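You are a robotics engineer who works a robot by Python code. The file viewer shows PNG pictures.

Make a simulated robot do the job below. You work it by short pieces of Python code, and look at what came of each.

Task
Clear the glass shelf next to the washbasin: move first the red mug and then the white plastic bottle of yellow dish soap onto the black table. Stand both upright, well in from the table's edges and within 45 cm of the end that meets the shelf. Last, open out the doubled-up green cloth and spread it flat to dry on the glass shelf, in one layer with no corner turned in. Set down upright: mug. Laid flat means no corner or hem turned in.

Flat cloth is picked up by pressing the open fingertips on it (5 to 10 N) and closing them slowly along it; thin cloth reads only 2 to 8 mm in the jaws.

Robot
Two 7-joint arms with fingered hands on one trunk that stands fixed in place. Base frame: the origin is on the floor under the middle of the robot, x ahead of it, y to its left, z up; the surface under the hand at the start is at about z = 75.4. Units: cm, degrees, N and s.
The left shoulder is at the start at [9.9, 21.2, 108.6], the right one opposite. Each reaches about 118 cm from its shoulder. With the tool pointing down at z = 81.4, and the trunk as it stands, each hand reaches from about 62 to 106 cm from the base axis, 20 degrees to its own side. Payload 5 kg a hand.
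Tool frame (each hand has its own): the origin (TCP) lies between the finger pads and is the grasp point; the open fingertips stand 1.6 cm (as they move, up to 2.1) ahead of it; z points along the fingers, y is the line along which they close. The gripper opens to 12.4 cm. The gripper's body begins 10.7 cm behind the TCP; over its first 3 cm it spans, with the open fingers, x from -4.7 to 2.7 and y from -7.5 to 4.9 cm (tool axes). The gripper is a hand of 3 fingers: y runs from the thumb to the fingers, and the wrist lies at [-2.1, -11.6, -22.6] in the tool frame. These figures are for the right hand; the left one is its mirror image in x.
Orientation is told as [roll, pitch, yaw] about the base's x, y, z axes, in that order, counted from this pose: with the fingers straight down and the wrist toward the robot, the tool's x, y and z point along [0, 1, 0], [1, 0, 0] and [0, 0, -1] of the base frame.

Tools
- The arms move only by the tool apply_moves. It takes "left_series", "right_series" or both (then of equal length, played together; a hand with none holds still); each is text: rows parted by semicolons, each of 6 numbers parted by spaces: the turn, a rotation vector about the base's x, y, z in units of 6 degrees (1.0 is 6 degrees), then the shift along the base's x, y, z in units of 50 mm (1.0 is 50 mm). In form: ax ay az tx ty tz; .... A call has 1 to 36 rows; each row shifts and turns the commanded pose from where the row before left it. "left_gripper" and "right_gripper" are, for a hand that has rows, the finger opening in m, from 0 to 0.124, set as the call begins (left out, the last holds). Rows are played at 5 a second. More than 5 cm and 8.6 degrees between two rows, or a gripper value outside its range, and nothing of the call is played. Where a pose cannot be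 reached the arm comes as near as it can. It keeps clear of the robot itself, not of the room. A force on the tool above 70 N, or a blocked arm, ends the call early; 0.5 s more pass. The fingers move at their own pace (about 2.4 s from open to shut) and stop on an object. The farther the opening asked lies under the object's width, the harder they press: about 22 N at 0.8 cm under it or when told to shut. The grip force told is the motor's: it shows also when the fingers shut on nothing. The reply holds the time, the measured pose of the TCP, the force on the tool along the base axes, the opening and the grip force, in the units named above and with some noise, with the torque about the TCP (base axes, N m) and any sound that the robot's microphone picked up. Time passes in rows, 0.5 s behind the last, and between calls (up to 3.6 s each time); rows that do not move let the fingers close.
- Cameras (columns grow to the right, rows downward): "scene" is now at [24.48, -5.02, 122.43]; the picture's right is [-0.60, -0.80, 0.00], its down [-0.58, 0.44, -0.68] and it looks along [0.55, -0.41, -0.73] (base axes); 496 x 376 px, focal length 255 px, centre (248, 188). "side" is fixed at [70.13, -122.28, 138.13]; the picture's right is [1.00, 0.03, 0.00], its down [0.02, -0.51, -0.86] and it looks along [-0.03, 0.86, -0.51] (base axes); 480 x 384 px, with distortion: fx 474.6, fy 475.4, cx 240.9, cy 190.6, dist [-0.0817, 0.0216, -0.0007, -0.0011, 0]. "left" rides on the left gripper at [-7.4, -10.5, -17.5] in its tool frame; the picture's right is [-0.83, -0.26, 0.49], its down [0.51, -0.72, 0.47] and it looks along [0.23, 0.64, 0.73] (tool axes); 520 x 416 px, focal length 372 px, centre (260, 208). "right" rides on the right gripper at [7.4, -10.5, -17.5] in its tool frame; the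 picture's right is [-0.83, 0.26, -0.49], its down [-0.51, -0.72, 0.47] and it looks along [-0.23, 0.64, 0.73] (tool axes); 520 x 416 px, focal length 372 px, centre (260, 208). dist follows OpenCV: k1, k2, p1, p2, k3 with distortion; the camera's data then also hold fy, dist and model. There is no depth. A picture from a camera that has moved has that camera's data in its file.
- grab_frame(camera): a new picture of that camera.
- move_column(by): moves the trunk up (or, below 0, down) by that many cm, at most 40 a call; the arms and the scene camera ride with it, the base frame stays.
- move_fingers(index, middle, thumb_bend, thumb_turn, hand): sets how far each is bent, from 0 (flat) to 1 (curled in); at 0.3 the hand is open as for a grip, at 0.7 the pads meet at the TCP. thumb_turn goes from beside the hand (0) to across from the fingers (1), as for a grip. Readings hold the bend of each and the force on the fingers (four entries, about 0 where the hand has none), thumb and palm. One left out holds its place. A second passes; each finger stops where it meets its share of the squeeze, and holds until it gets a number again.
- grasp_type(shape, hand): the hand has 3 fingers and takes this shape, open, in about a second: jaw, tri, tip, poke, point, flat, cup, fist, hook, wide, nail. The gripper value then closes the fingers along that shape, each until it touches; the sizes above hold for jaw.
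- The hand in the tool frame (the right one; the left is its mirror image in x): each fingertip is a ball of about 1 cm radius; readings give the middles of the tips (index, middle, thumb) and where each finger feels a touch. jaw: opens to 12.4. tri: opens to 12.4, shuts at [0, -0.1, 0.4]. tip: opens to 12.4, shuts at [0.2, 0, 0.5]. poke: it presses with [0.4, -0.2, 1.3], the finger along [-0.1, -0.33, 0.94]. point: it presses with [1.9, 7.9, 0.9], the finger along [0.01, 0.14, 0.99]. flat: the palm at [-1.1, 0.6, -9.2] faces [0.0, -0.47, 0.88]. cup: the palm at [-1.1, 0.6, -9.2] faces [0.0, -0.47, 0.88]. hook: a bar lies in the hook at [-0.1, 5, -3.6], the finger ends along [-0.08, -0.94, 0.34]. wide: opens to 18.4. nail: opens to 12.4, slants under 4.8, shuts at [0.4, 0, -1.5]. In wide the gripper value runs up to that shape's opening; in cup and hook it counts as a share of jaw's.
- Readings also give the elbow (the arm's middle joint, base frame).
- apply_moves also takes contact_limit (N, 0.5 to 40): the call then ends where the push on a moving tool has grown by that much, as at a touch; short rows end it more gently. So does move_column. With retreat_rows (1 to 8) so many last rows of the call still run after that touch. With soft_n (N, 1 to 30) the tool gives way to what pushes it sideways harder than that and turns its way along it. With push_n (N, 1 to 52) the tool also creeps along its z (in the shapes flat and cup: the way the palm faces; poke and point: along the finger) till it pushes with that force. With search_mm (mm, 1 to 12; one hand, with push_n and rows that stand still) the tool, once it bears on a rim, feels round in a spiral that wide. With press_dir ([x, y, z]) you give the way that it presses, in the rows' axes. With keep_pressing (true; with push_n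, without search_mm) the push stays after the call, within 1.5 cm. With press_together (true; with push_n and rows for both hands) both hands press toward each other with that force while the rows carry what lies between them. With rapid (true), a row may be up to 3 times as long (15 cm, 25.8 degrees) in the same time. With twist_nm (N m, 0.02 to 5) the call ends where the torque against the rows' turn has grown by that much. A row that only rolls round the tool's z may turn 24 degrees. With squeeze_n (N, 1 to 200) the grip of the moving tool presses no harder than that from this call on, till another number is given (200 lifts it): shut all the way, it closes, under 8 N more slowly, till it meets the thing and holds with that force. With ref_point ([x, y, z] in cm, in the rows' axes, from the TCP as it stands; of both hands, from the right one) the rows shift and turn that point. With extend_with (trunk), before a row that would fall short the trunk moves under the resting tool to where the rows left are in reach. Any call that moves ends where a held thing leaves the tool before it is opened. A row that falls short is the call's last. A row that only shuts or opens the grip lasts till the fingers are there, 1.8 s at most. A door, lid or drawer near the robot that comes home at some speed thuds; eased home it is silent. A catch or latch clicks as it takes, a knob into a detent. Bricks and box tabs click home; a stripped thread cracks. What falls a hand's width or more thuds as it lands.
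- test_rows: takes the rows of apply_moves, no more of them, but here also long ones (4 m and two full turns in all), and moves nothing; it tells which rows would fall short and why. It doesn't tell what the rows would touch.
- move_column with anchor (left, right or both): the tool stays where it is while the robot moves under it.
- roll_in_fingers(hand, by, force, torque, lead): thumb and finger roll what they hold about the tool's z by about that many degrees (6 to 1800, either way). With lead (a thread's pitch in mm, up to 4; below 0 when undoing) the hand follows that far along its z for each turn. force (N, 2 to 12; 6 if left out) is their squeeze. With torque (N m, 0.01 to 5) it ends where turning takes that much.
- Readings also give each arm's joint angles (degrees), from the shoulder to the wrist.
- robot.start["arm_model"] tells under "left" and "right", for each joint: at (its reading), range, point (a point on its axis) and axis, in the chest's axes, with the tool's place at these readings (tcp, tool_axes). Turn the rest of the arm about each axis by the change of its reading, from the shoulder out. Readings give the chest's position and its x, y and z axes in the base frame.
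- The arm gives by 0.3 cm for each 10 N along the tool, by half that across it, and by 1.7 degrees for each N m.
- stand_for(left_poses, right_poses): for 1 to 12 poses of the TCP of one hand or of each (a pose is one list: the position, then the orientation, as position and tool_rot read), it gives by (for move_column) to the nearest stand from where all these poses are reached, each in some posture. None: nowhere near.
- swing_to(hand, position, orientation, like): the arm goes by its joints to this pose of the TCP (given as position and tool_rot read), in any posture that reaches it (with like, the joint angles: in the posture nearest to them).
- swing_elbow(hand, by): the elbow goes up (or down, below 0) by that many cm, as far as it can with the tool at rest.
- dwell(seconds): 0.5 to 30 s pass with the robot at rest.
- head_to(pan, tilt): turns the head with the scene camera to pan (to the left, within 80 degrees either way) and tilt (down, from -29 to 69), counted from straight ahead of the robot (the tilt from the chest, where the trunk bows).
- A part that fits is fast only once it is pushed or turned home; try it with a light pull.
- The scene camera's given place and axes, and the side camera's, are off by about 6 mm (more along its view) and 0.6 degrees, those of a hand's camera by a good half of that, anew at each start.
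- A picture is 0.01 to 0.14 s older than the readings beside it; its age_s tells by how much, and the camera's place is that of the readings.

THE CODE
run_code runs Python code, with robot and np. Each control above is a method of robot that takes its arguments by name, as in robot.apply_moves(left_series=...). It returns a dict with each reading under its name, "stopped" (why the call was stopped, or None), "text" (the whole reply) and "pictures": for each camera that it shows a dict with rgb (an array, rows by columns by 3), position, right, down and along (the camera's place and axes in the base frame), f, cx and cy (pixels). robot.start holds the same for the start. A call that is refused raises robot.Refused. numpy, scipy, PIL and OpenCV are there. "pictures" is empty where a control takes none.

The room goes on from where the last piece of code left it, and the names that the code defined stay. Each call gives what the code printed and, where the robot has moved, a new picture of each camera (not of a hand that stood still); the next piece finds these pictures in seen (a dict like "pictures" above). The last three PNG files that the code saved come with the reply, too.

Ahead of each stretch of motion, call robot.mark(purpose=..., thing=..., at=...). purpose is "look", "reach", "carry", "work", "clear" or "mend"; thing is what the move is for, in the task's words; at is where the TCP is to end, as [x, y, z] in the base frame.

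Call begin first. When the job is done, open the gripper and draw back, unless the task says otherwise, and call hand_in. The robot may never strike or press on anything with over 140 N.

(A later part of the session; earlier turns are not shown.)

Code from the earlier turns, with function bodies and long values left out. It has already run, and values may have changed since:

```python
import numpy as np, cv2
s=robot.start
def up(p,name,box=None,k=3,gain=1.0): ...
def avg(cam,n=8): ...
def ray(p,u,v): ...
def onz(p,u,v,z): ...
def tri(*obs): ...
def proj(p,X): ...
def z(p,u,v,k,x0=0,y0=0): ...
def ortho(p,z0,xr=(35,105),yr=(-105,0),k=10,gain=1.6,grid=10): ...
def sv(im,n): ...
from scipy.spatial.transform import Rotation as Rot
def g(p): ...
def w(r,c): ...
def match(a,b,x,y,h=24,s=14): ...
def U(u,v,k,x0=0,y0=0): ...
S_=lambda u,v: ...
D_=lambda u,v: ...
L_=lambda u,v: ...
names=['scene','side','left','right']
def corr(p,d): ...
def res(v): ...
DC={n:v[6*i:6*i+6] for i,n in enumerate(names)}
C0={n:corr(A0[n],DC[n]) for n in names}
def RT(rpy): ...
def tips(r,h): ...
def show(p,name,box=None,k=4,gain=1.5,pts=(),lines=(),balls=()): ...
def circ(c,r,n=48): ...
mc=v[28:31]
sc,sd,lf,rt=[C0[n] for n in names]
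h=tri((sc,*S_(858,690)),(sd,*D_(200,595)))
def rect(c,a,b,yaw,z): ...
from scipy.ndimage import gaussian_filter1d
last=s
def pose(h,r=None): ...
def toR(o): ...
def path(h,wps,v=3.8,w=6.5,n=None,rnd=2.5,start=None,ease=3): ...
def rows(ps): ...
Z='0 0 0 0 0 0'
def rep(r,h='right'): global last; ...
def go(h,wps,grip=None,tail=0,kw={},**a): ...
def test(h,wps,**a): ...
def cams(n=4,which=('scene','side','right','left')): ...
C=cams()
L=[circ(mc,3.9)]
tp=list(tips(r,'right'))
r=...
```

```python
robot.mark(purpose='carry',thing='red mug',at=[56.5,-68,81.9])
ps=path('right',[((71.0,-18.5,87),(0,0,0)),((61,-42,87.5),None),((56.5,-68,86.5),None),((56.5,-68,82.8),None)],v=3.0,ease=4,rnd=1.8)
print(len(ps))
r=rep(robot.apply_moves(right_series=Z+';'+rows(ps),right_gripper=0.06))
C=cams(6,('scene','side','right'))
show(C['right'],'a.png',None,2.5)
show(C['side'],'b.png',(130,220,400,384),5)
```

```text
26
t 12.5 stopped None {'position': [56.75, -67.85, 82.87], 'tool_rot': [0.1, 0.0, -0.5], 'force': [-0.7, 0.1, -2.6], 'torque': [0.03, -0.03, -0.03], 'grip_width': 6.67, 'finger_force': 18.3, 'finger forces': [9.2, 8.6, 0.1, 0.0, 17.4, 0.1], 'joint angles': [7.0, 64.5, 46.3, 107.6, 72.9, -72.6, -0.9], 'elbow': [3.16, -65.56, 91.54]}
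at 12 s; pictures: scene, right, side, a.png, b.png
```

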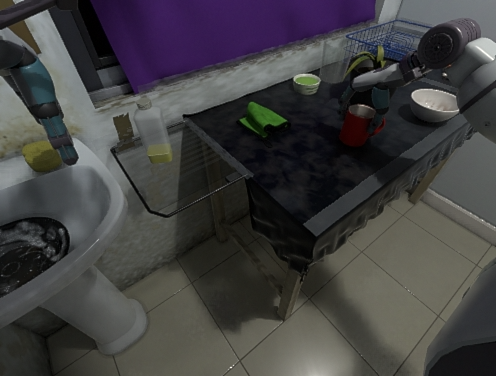

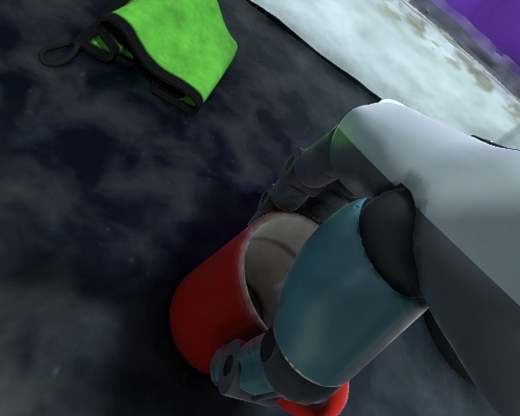

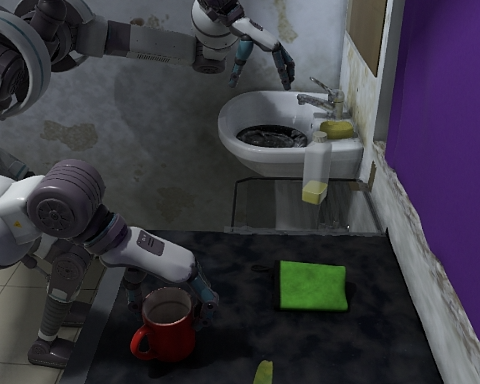

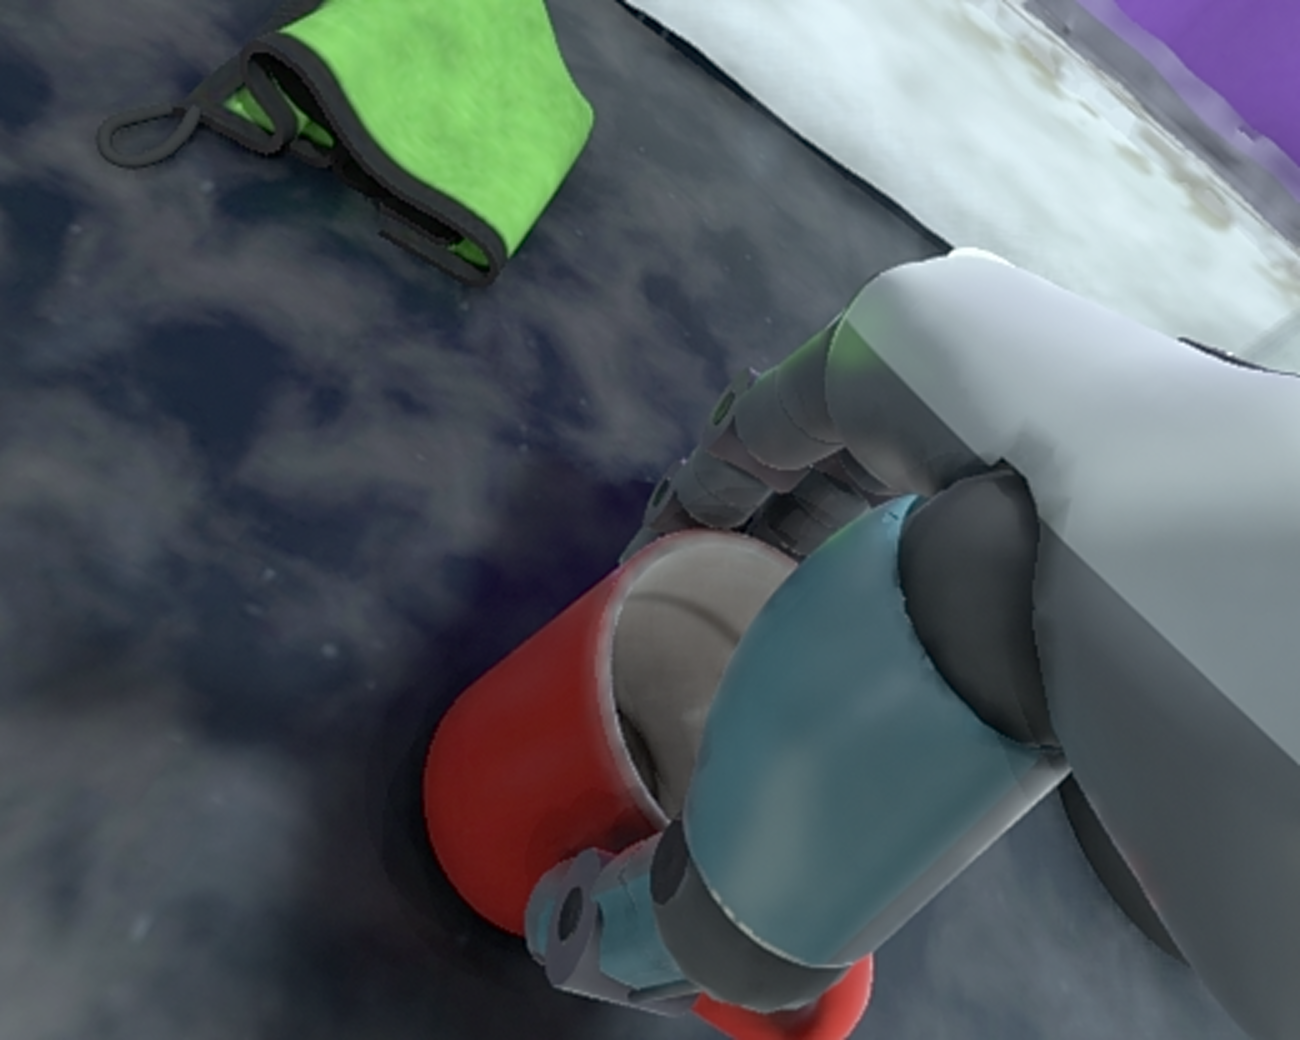

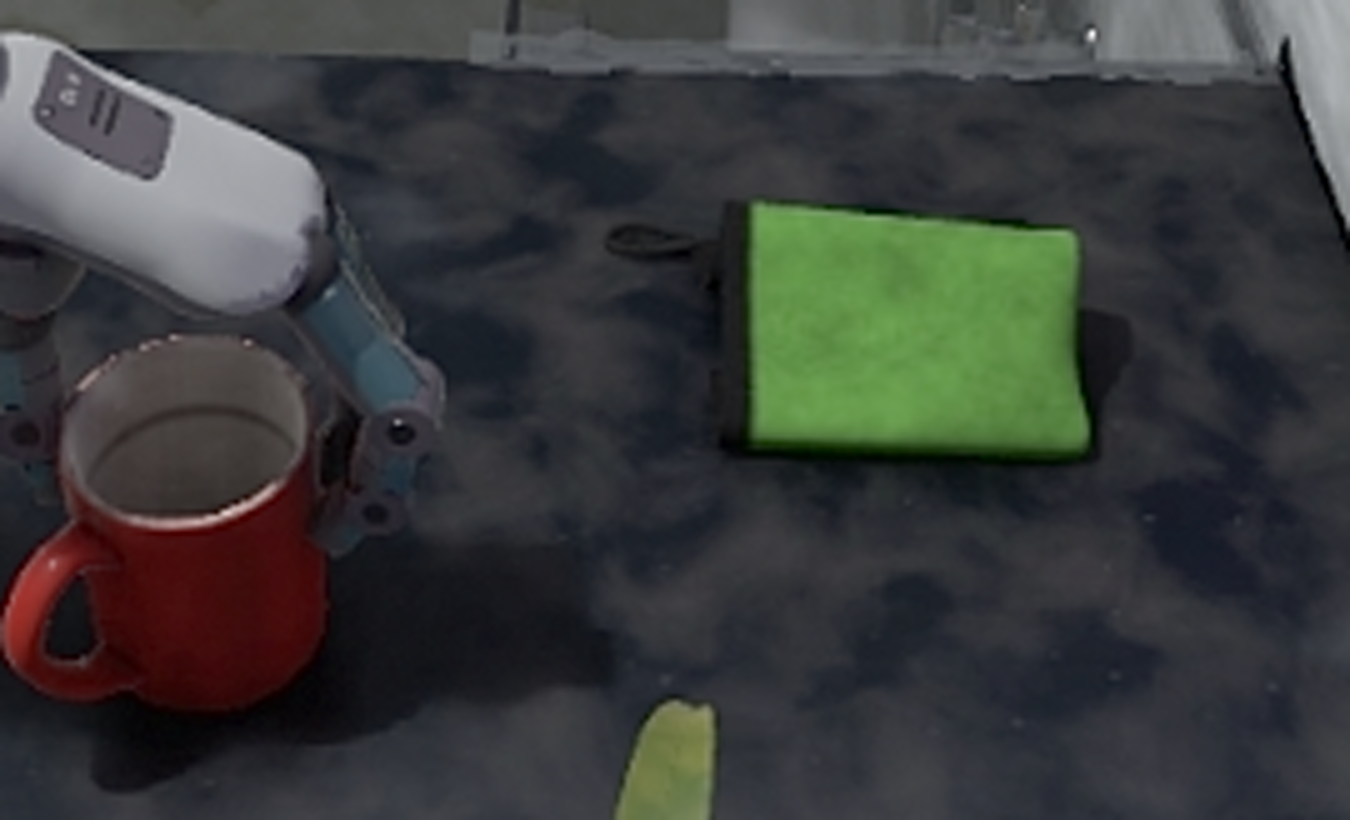

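```python
C1=C
r=go('right',[((56.7,-67.85,81.3),(0,0,0))],n=8,ease=0.01,kw=dict(contact_limit=4))
C2=cams(16,('right',))
show(C2['right'],'a.png',(30,0,250,135),7,gain=2.2)
```

```text
t 14.3 stopped stopped in row 6 (right hand): the force on the tool changed by as much as was asked; the commanded pose now lies on the row's line, as far along as the tool got {'position': [56.46, -67.86, 82.17], 'tool_rot': [-0.1, -0.6, -0.1], 'force': [-0.2, 1.0, -1.2], 'torque': [-0.06, -0.01, -0.03], 'grip_width': 6.69, 'finger_force': 19.2, 'finger forces': [10.1, 9.0, 0.1, 0.0, 18.1, 0.0], 'joint angles': [6.9, 63.7, 46.1, 107.9, 72.5, -71.9, -1.9], 'elbow': [3.02, -65.17, 90.92]}
at 14 s; pictures: scene, right, side, a.png
```

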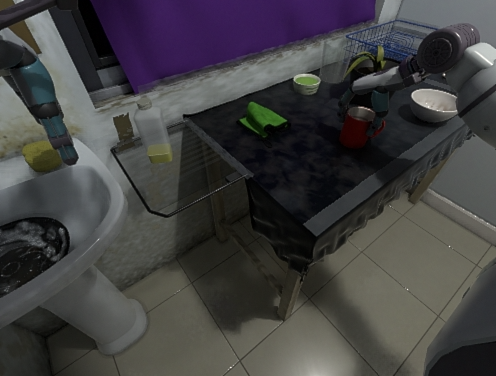

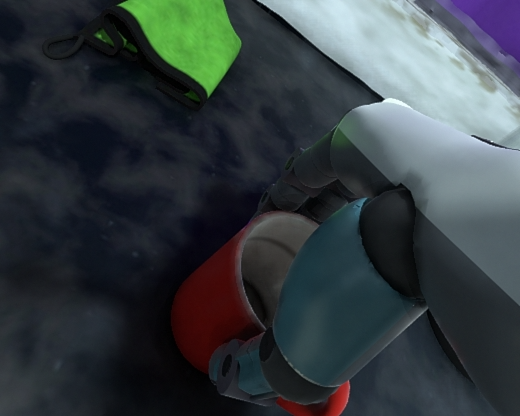

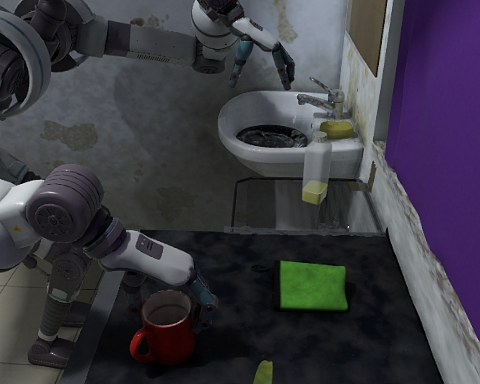

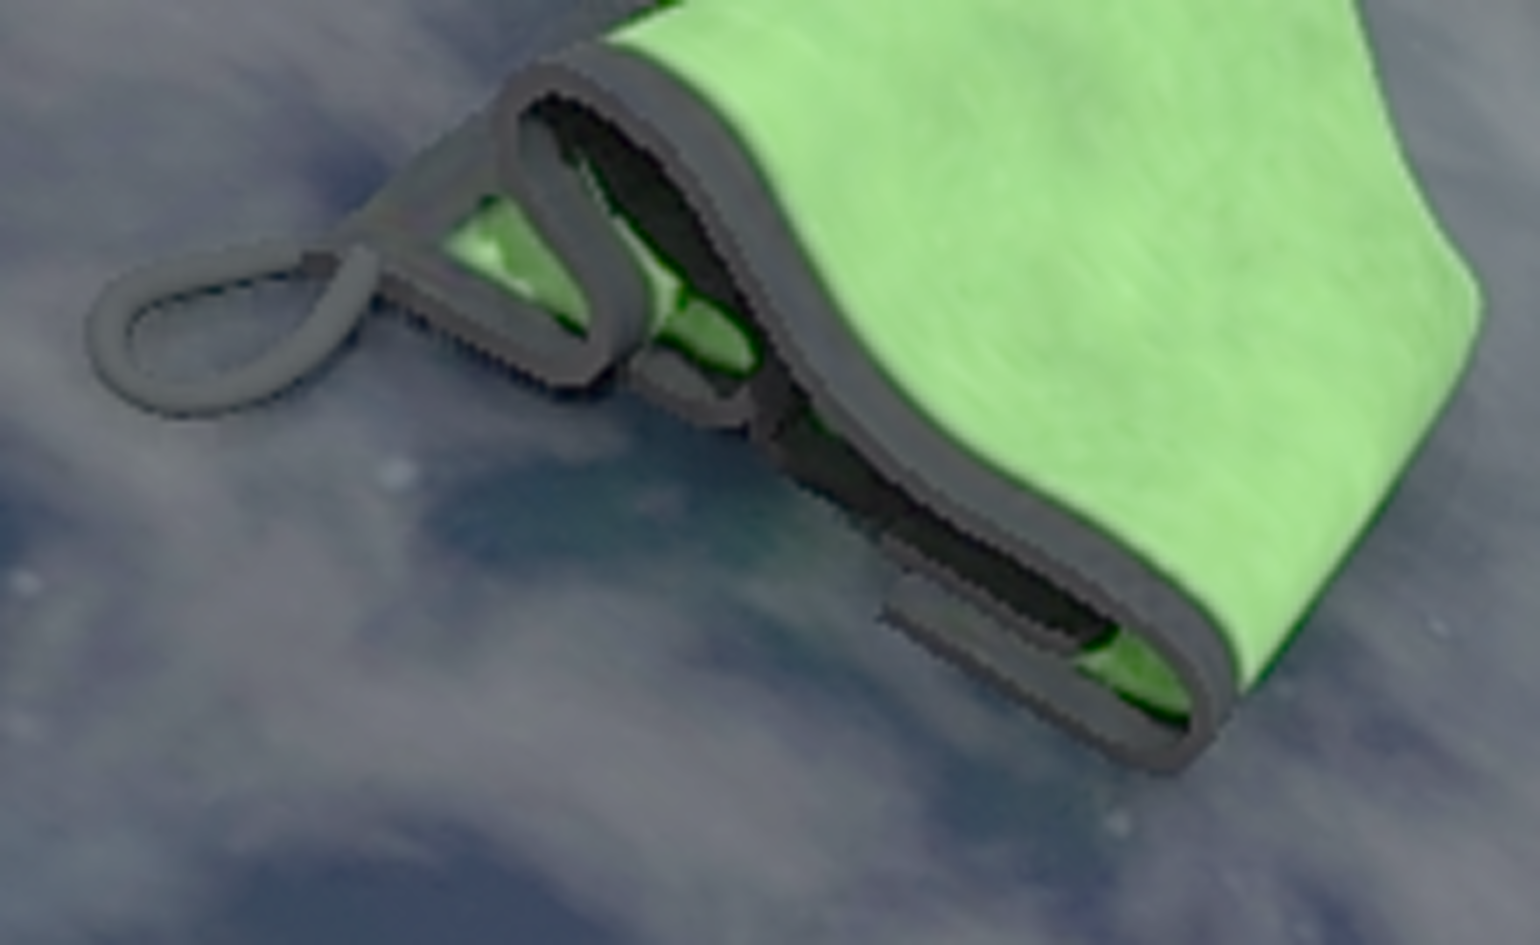

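```python
robot.mark(purpose='clear',thing='red mug',at=[57,-67,90])
r=rep(robot.apply_moves(right_series=Z,right_gripper=0.102))
C3=cams(16,('right',))
r=go('right',[((56.7,-67.6,89.5),(0,0,0))],v=3,ease=2)
C4=cams(16,('right','scene','side'))
def vplane(p,x0,yr=(-62,-43),zr=(73,83),k=70,gain=2.2):
    ys=np.arange(yr[1],yr[0],-1/k);zs=np.arange(zr[1],zr[0],-1/k)
    Zz,Y=np.meshgrid(zs,ys,indexing='ij');P=np.c_[np.full(Y.size,x0),Y.ravel(),Zz.ravel()]
    uv=proj(p,P).reshape(Y.shape+(2,)).astype(np.float32)
    im=cv2.remap(p['rgb'].astype(np.float32),uv[...,0],uv[...,1],cv2.INTER_CUBIC)
    im=(255*(np.clip(im,0,255)/255.)**(1/gain)).astype(np.uint8)
    for y in range(yr[0],yr[1]+1,2):
        c=int((yr[1]-y)*k);cv2.line(im,(c,0),(c,15),(255,255,0),1);cv2.putText(im,str(y),(c+2,28),0,0.5,(255,255,0),1)
    for zz in range(zr[0],zr[1]+1):
        c=int((zr[1]-zz)*k);cv2.line(im,(0,c),(15,c),(255,255,0),1);cv2.putText(im,str(zz),(18,c+4),0,0.5,(255,255,0),1)
    return im
sv(np.vstack([vplane(C3['right'],74),vplane(C4['right'],74)]),'a.png')
show(C4['right'],'b.png',(30,0,260,190),6,gain=2.2)
```

```text
t 15.9 stopped None {'position': [56.46, -67.86, 82.16], 'tool_rot': [-0.1, -0.6, -0.1], 'force': [0.0, 0.2, -0.1], 'torque': [0.02, 0.02, 0.02], 'grip_width': 10.11, 'finger_force': 0.0, 'finger forces': [0.1, 0.1, 0.1, 0.0, 0.0, 0.0], 'joint angles': [6.9, 63.7, 46.1, 107.8, 72.5, -71.9, -1.9], 'elbow': [3.02, -65.17, 90.92]}
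t 17.3 stopped None {'position': [56.84, -67.67, 89.59], 'tool_rot': [-0.1, 0.4, 0.0], 'force': [0.3, -0.3, -0.8], 'torque': [0.01, -0.02, -0.01], 'grip_width': 10.1, 'finger_force': 0.0, 'finger forces': [0.1, 0.0, 0.0, 0.0, 0.0, 0.0], 'joint angles': [9.0, 68.3, 50.0, 107.4, 76.1, -78.4, 0.4], 'elbow': [4.96, -66.85, 94.15]}
at 17 s; pictures: scene, right, side, a.png, b.png
```

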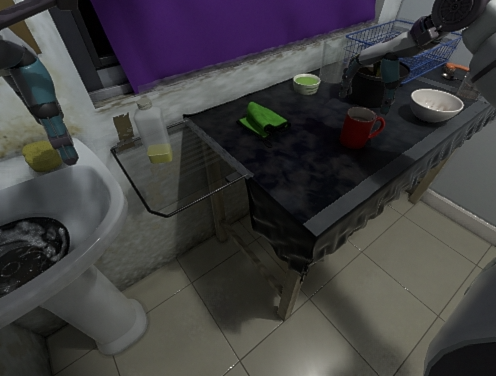

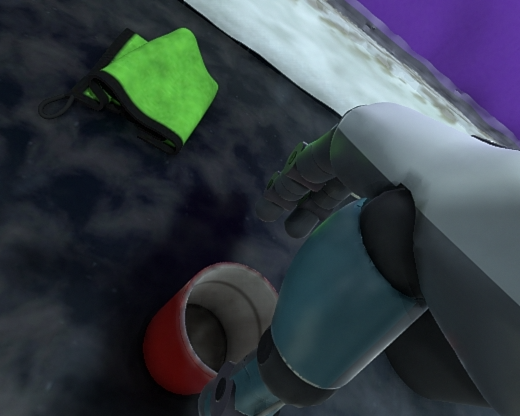

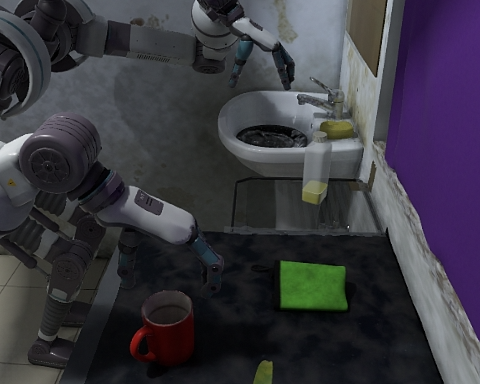

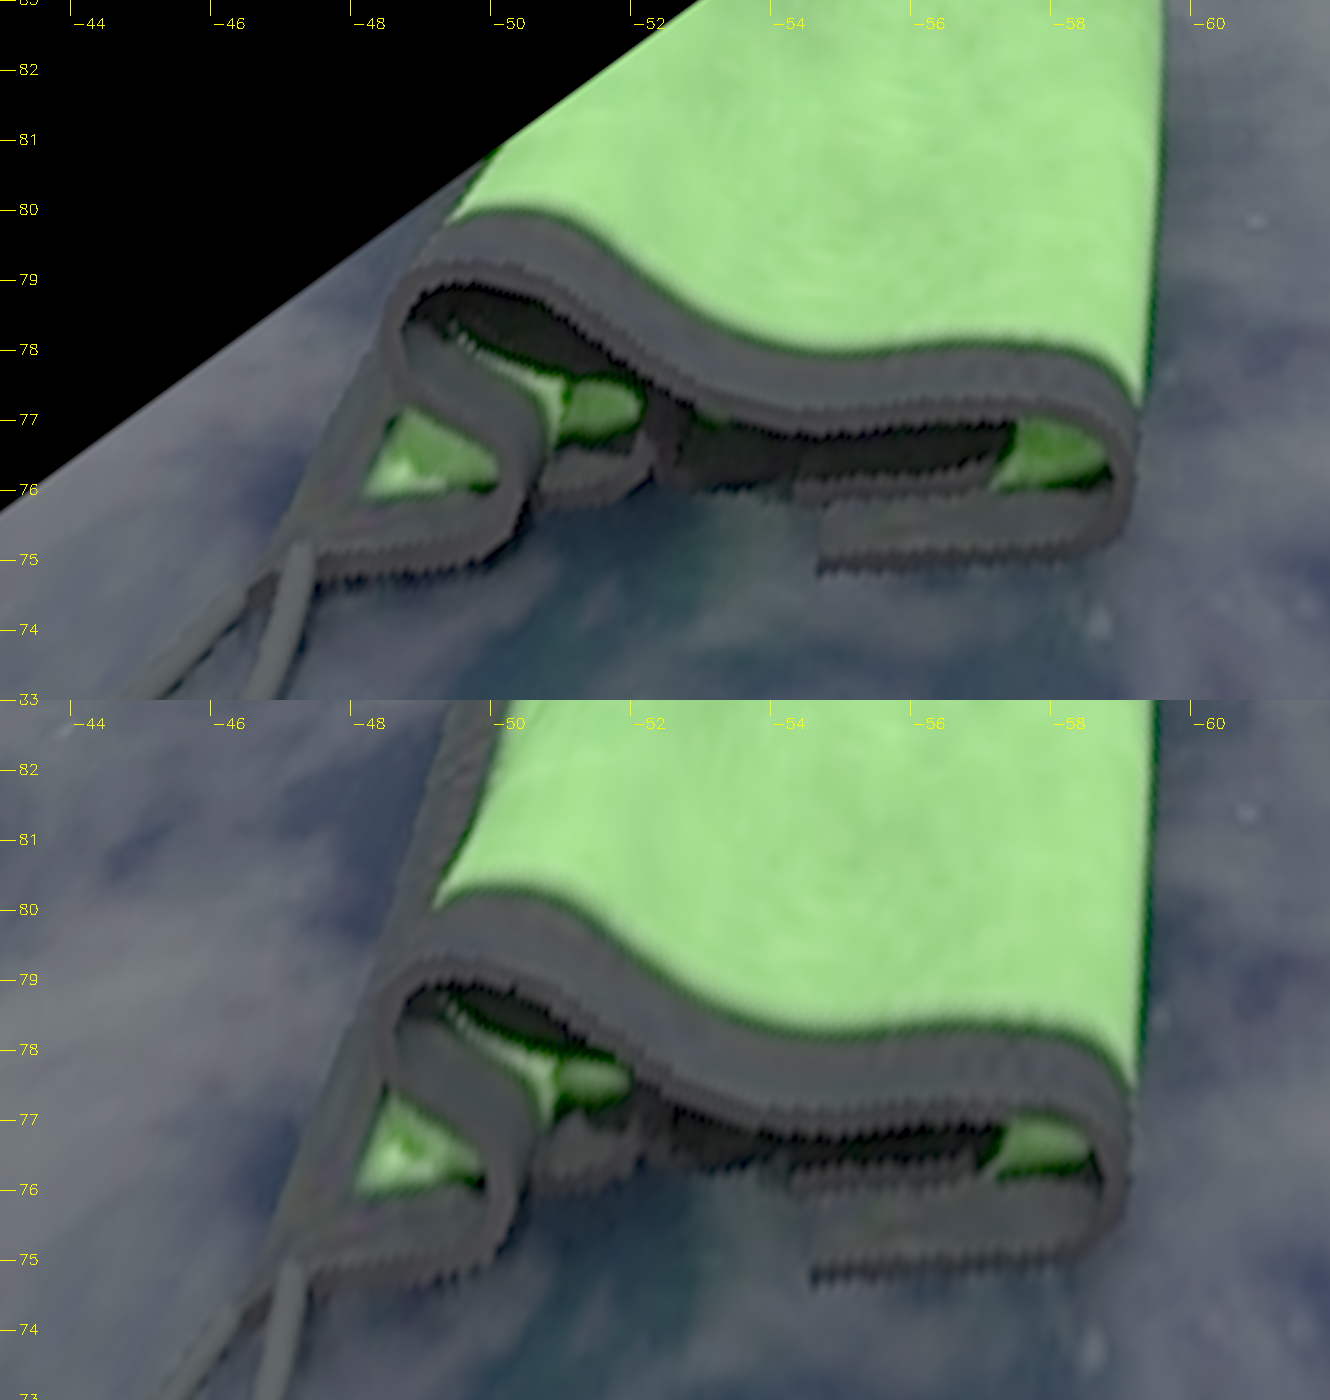

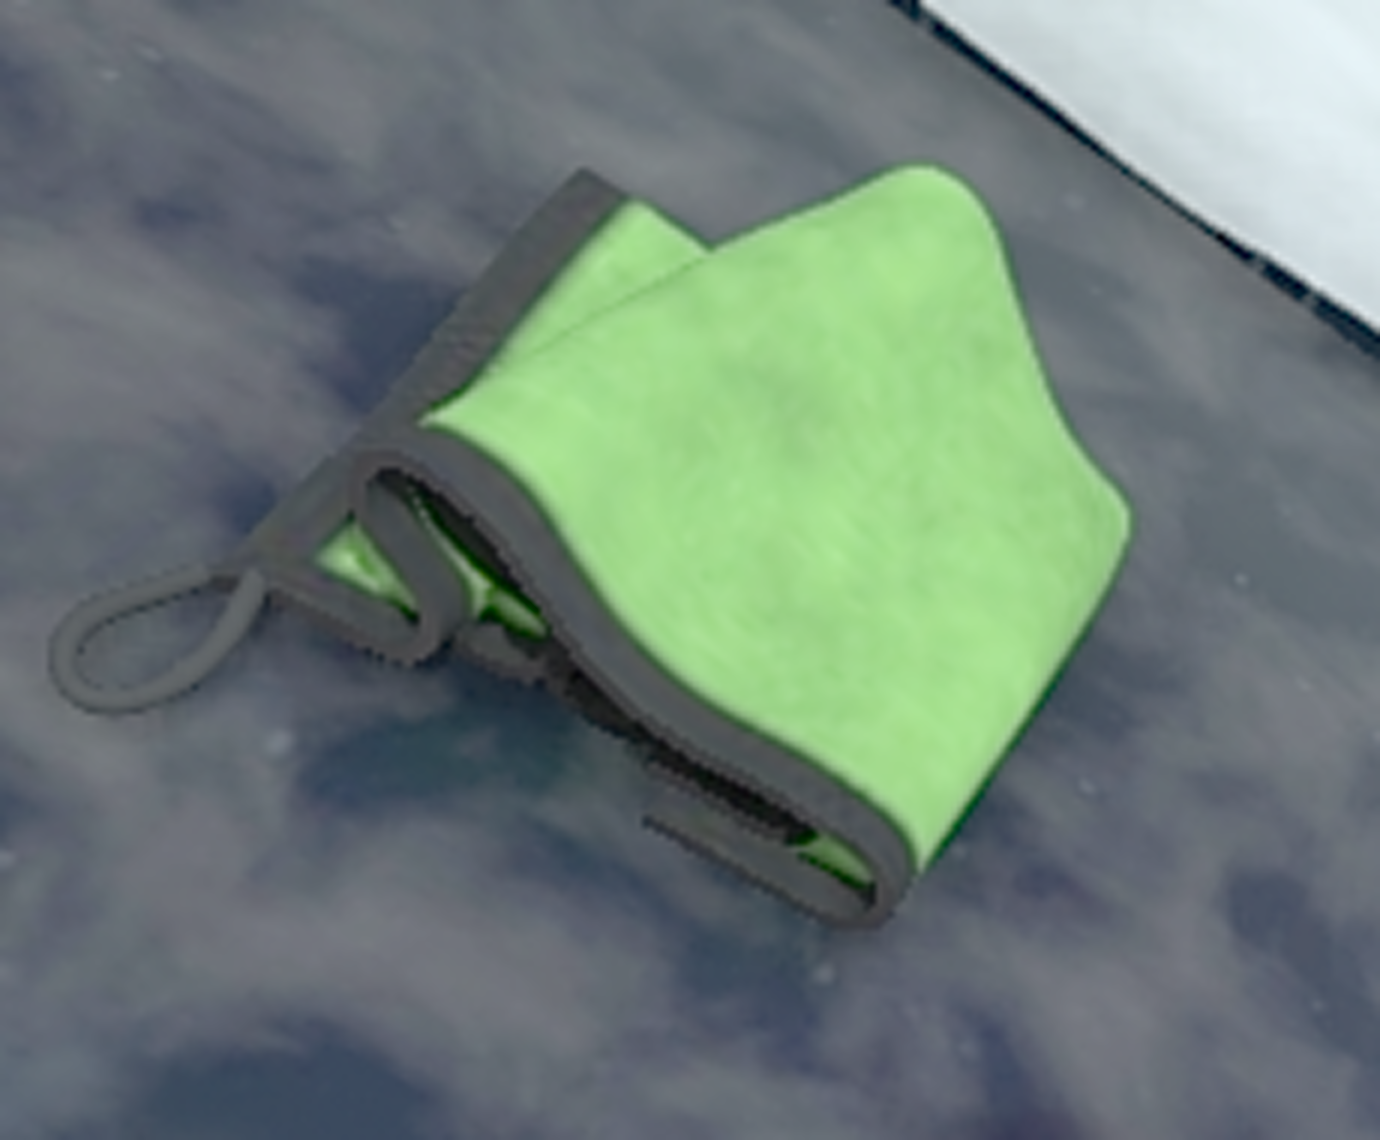

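```python
robot.mark(purpose='reach',thing='white plastic bottle of yellow dish soap',at=[84.6,-18.7,87])
r=go('right',[((60,-61,93),(0,0,8)),((80,-28,98.5),(0,0,55)),((84.6,-18.7,96.5),(0,0,61))])
C=cams(4,('right','side'))
L=[rect((84.9,-18.8),6.7,4.8,61,zz) for zz in (75.6,78.5,89)]+[circ([84.89,-18.89,93.03],1.75)];tp=list(tips(r,'right'));print(np.round(tp,1))
show(C['right'],'a.png',None,2.5,balls=tp,lines=L)
show(C['side'],'b.png',(200,40,400,250),5,balls=tp,lines=L)
```

```text
t 21.5 stopped None {'position': [84.5, -18.78, 96.45], 'tool_rot': [0.2, 0.0, 60.9], 'force': [0.4, -1.0, 0.3], 'torque': [-0.01, -0.02, 0.0], 'grip_width': 10.1, 'finger_force': 0.0, 'finger forces': [0.1, 0.1, 0.0, 0.1, 0.1, 0.0], 'joint angles': [-23.0, 137.1, 54.7, 86.0, 135.1, -47.7, -37.1], 'elbow': [43.06, -51.81, 125.8]}
[[ 86.7 -13.1  95.9]
 [ 88.8 -14.2  95.9]
 [ 81.5 -24.2  96.2]]
at 22 s; pictures: scene, right, side, a.png, b.png
```

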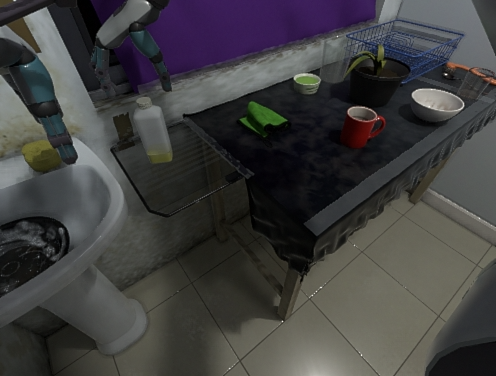

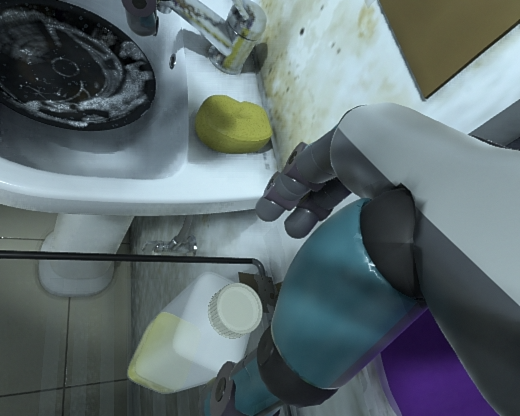

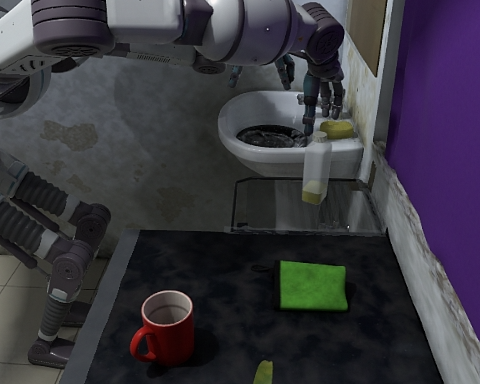

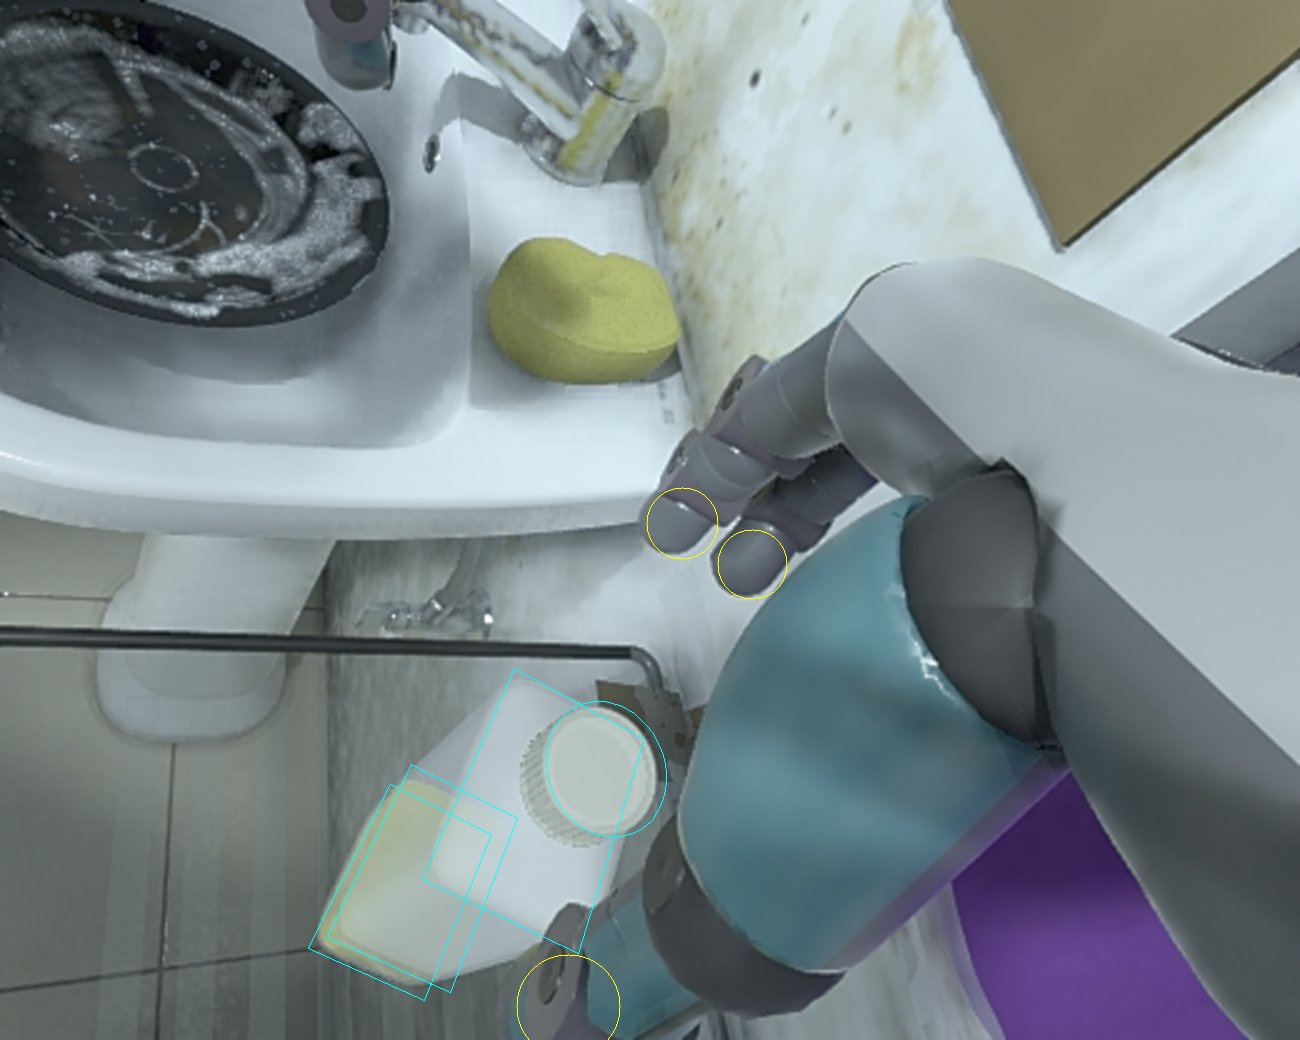

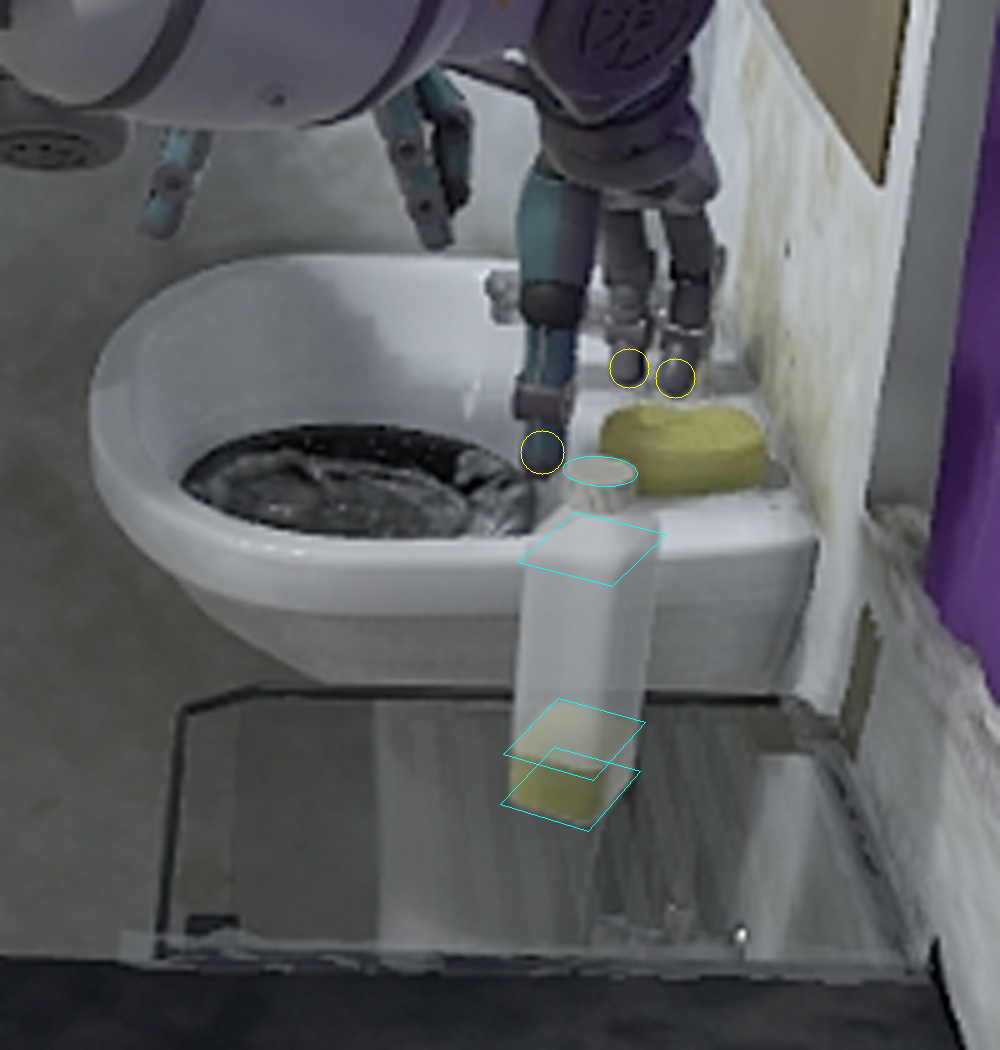

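```python
CB=C
r=go('right',[((84.55,-18.65,87.2),(0,0,61))],v=2.5,ease=2)
if not r['stopped']:
    r=rep(robot.apply_moves(right_series=Z+';'+Z,right_gripper=0.054,squeeze_n=12))
    print(r['right_fingertips'])
```

```text
t 23.0 stopped None {'position': [84.64, -18.61, 87.01], 'tool_rot': [0.3, 0.0, 61.3], 'force': [0.6, -0.2, 0.0], 'torque': [-0.02, 0.03, 0.02], 'grip_width': 10.1, 'finger_force': 0.0, 'finger forces': [0.1, 0.0, 0.0, 0.1, 0.2, 0.0], 'joint angles': [-29.8, 136.8, 54.0, 87.2, 132.8, -41.1, -39.3], 'elbow': [44.16, -51.72, 121.54]}
t 24.7 stopped None {'position': [84.62, -18.6, 87.05], 'tool_rot': [0.3, 0.1, 61.4], 'force': [0.2, 0.5, -0.6], 'torque': [0.04, -0.01, -0.03], 'grip_width': 5.92, 'finger_force': 11.6, 'finger forces': [7.2, 3.8, 0.0, 0.0, 10.8, 0.1], 'joint angles': [-29.7, 136.8, 54.0, 87.2, 132.7, -41.1, -39.3], 'elbow': [44.16, -51.72, 121.54]}
[[0.89, 3.84, 0.46], [-1.46, 4.03, 0.47], [0.0, -4.05, 0.33]]
at 25 s; pictures: scene, right, side
```

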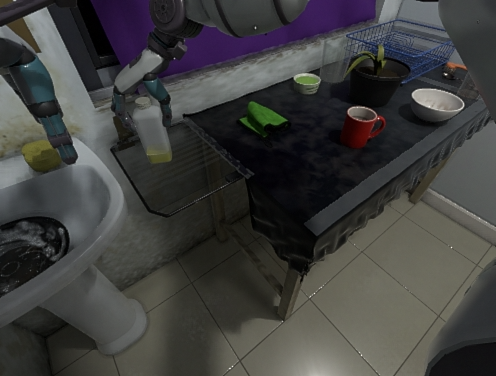

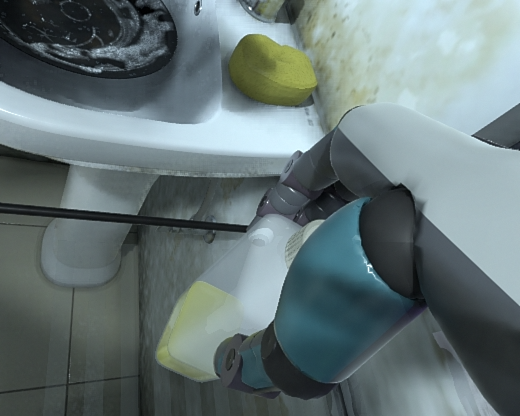

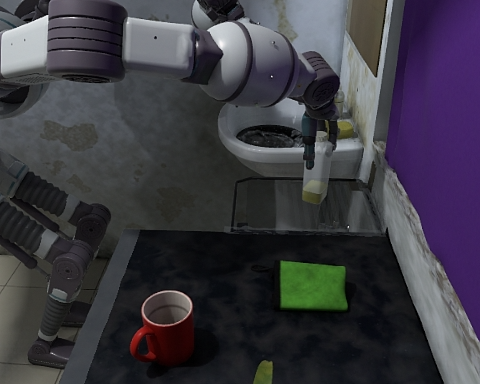

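```python
robot.mark(purpose='carry',thing='white plastic bottle of yellow dish soap',at=[71.5,-70.5,87])
r=go('right',[((84,-20,94),(0,0,60)),((77,-47,96.5),(0,0,40)),((71.5,-70.5,94),(0,0,20)),((71.5,-70.5,87.9),(0,0,20))],v=3.5,ease=4,rnd=2.0)
C5=cams(16,('right','scene','side'))
show(C5['right'],'a.png',None,2.5,gain=2)
```

```text
t 30.0 stopped None {'position': [71.52, -70.55, 88.09], 'tool_rot': [-0.1, -0.3, 19.7], 'force': [0.1, 0.3, -1.5], 'torque': [-0.01, 0.02, -0.01], 'grip_width': 5.87, 'finger_force': 12.2, 'finger forces': [7.0, 3.8, 0.0, 0.1, 10.7, 0.0], 'joint angles': [-4.8, 97.7, 36.2, 79.5, 115.6, -53.1, -32.7], 'elbow': [17.55, -68.04, 112.86]}
at 30 s; pictures: scene, right, side, a.png
```

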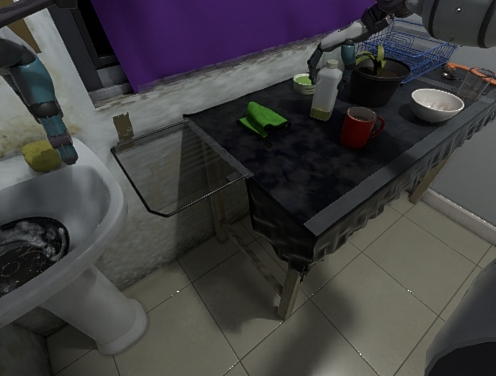

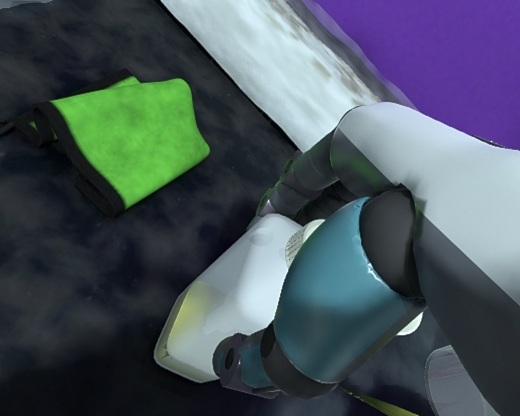

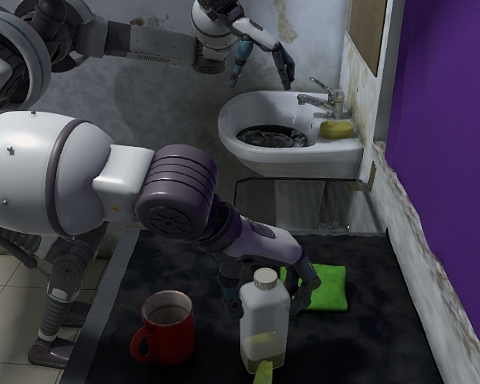

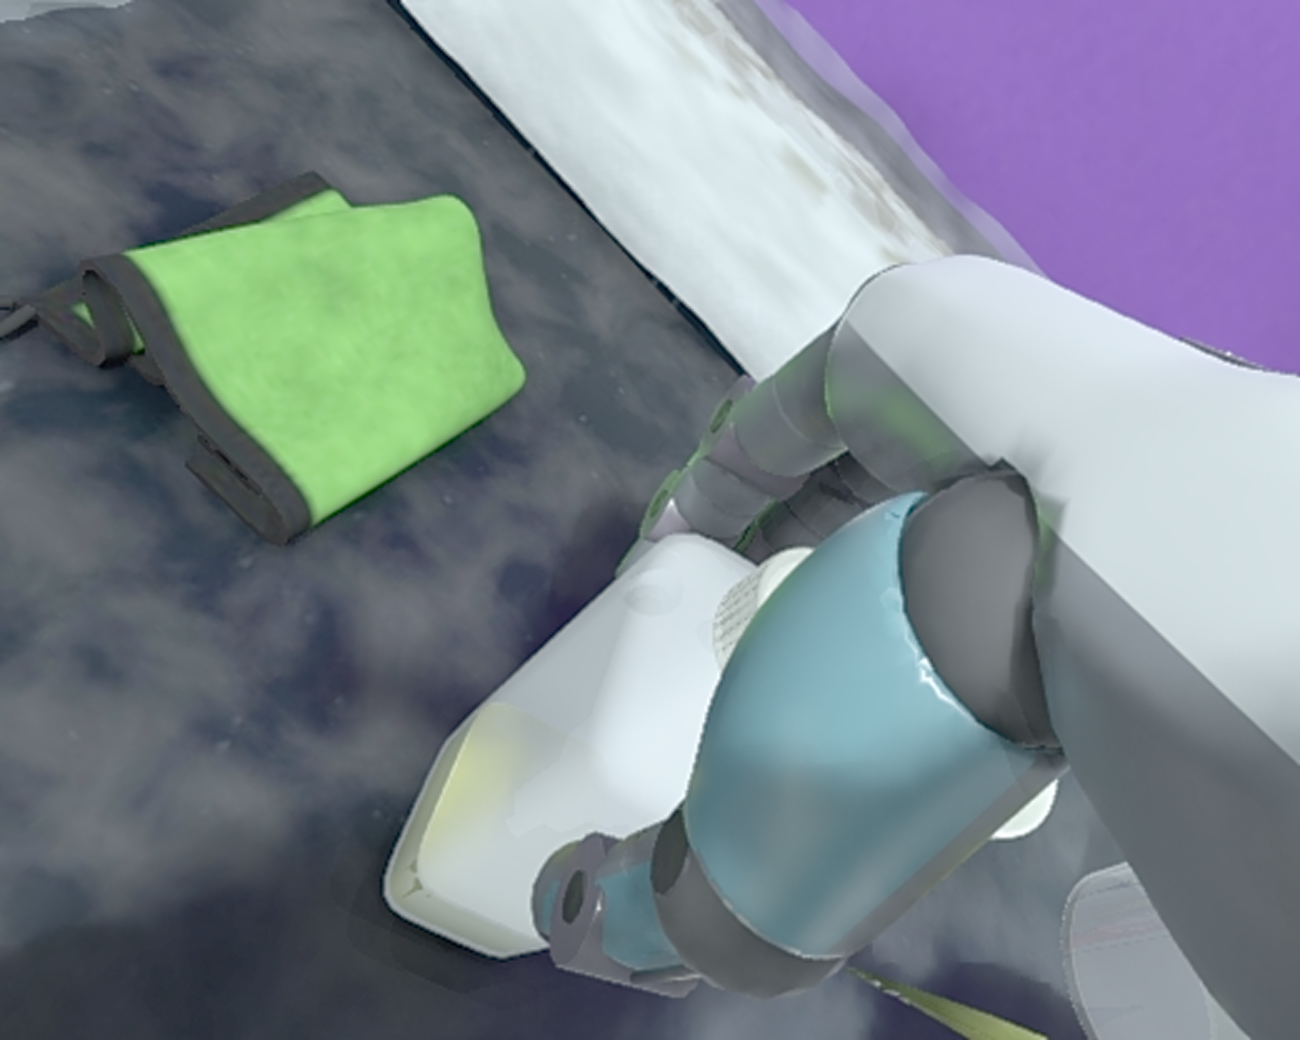

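```python
r=go('right',[((71.5,-70.55,86.3),(0,0,20))],n=8,ease=0.01,kw=dict(contact_limit=3))
if r['stopped']:
    robot.mark(purpose='clear',thing='white plastic bottle of yellow dish soap',at=[71.3,-69.5,97])
    r=rep(robot.apply_moves(right_series=Z,right_gripper=0.095))
    r=go('right',[((71.4,-70.2,97),(0,0,20))],v=3,ease=2)
C6=cams(16,('right','scene','side'))
show(C6['right'],'a.png',None,2.5,gain=2)
```

```text
t 31.8 stopped stopped in row 7 (right hand): the force on the tool changed by as much as was asked; the commanded pose now lies on the row's line, as far along as the tool got {'position': [71.67, -70.38, 87.19], 'tool_rot': [-0.4, 0.0, 20.2], 'force': [0.0, 0.2, 1.0], 'torque': [0.03, -0.01, -0.01], 'grip_width': 5.87, 'finger_force': 11.9, 'finger forces': [7.1, 3.8, 0.0, 0.0, 11.0, 0.0], 'joint angles': [-5.7, 98.0, 35.8, 79.4, 116.1, -52.3, -33.5], 'elbow': [18.16, -68.42, 113.46]}
t 33.3 stopped None {'position': [71.69, -70.4, 87.16], 'tool_rot': [-0.5, 0.1, 20.2], 'force': [-0.6, 1.3, 0.3], 'torque': [0.0, -0.01, 0.04], 'grip_width': 9.67, 'finger_force': 0.0, 'finger forces': [0.0, 0.1, 0.0, 0.0, 0.0, 0.0], 'joint angles': [-5.7, 98.0, 35.7, 79.4, 116.1, -52.3, -33.5], 'elbow': [17.64, -68.07, 112.97]}
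t 35.0 stopped None {'position': [71.23, -70.33, 97.02], 'tool_rot': [0.1, -0.2, 20.2], 'force': [-0.5, 0.1, 0.5], 'torque': [0.01, 0.0, -0.03], 'grip_width': 9.7, 'finger_force': 0.0, 'finger forces': [0.1, 0.0, 0.0, 0.0, 0.1, 0.1], 'joint angles': [2.1, 99.2, 38.1, 78.0, 114.6, -62.3, -30.1], 'elbow': [17.62, -67.83, 114.86]}
at 35 s; pictures: scene, right, side, a.png
```

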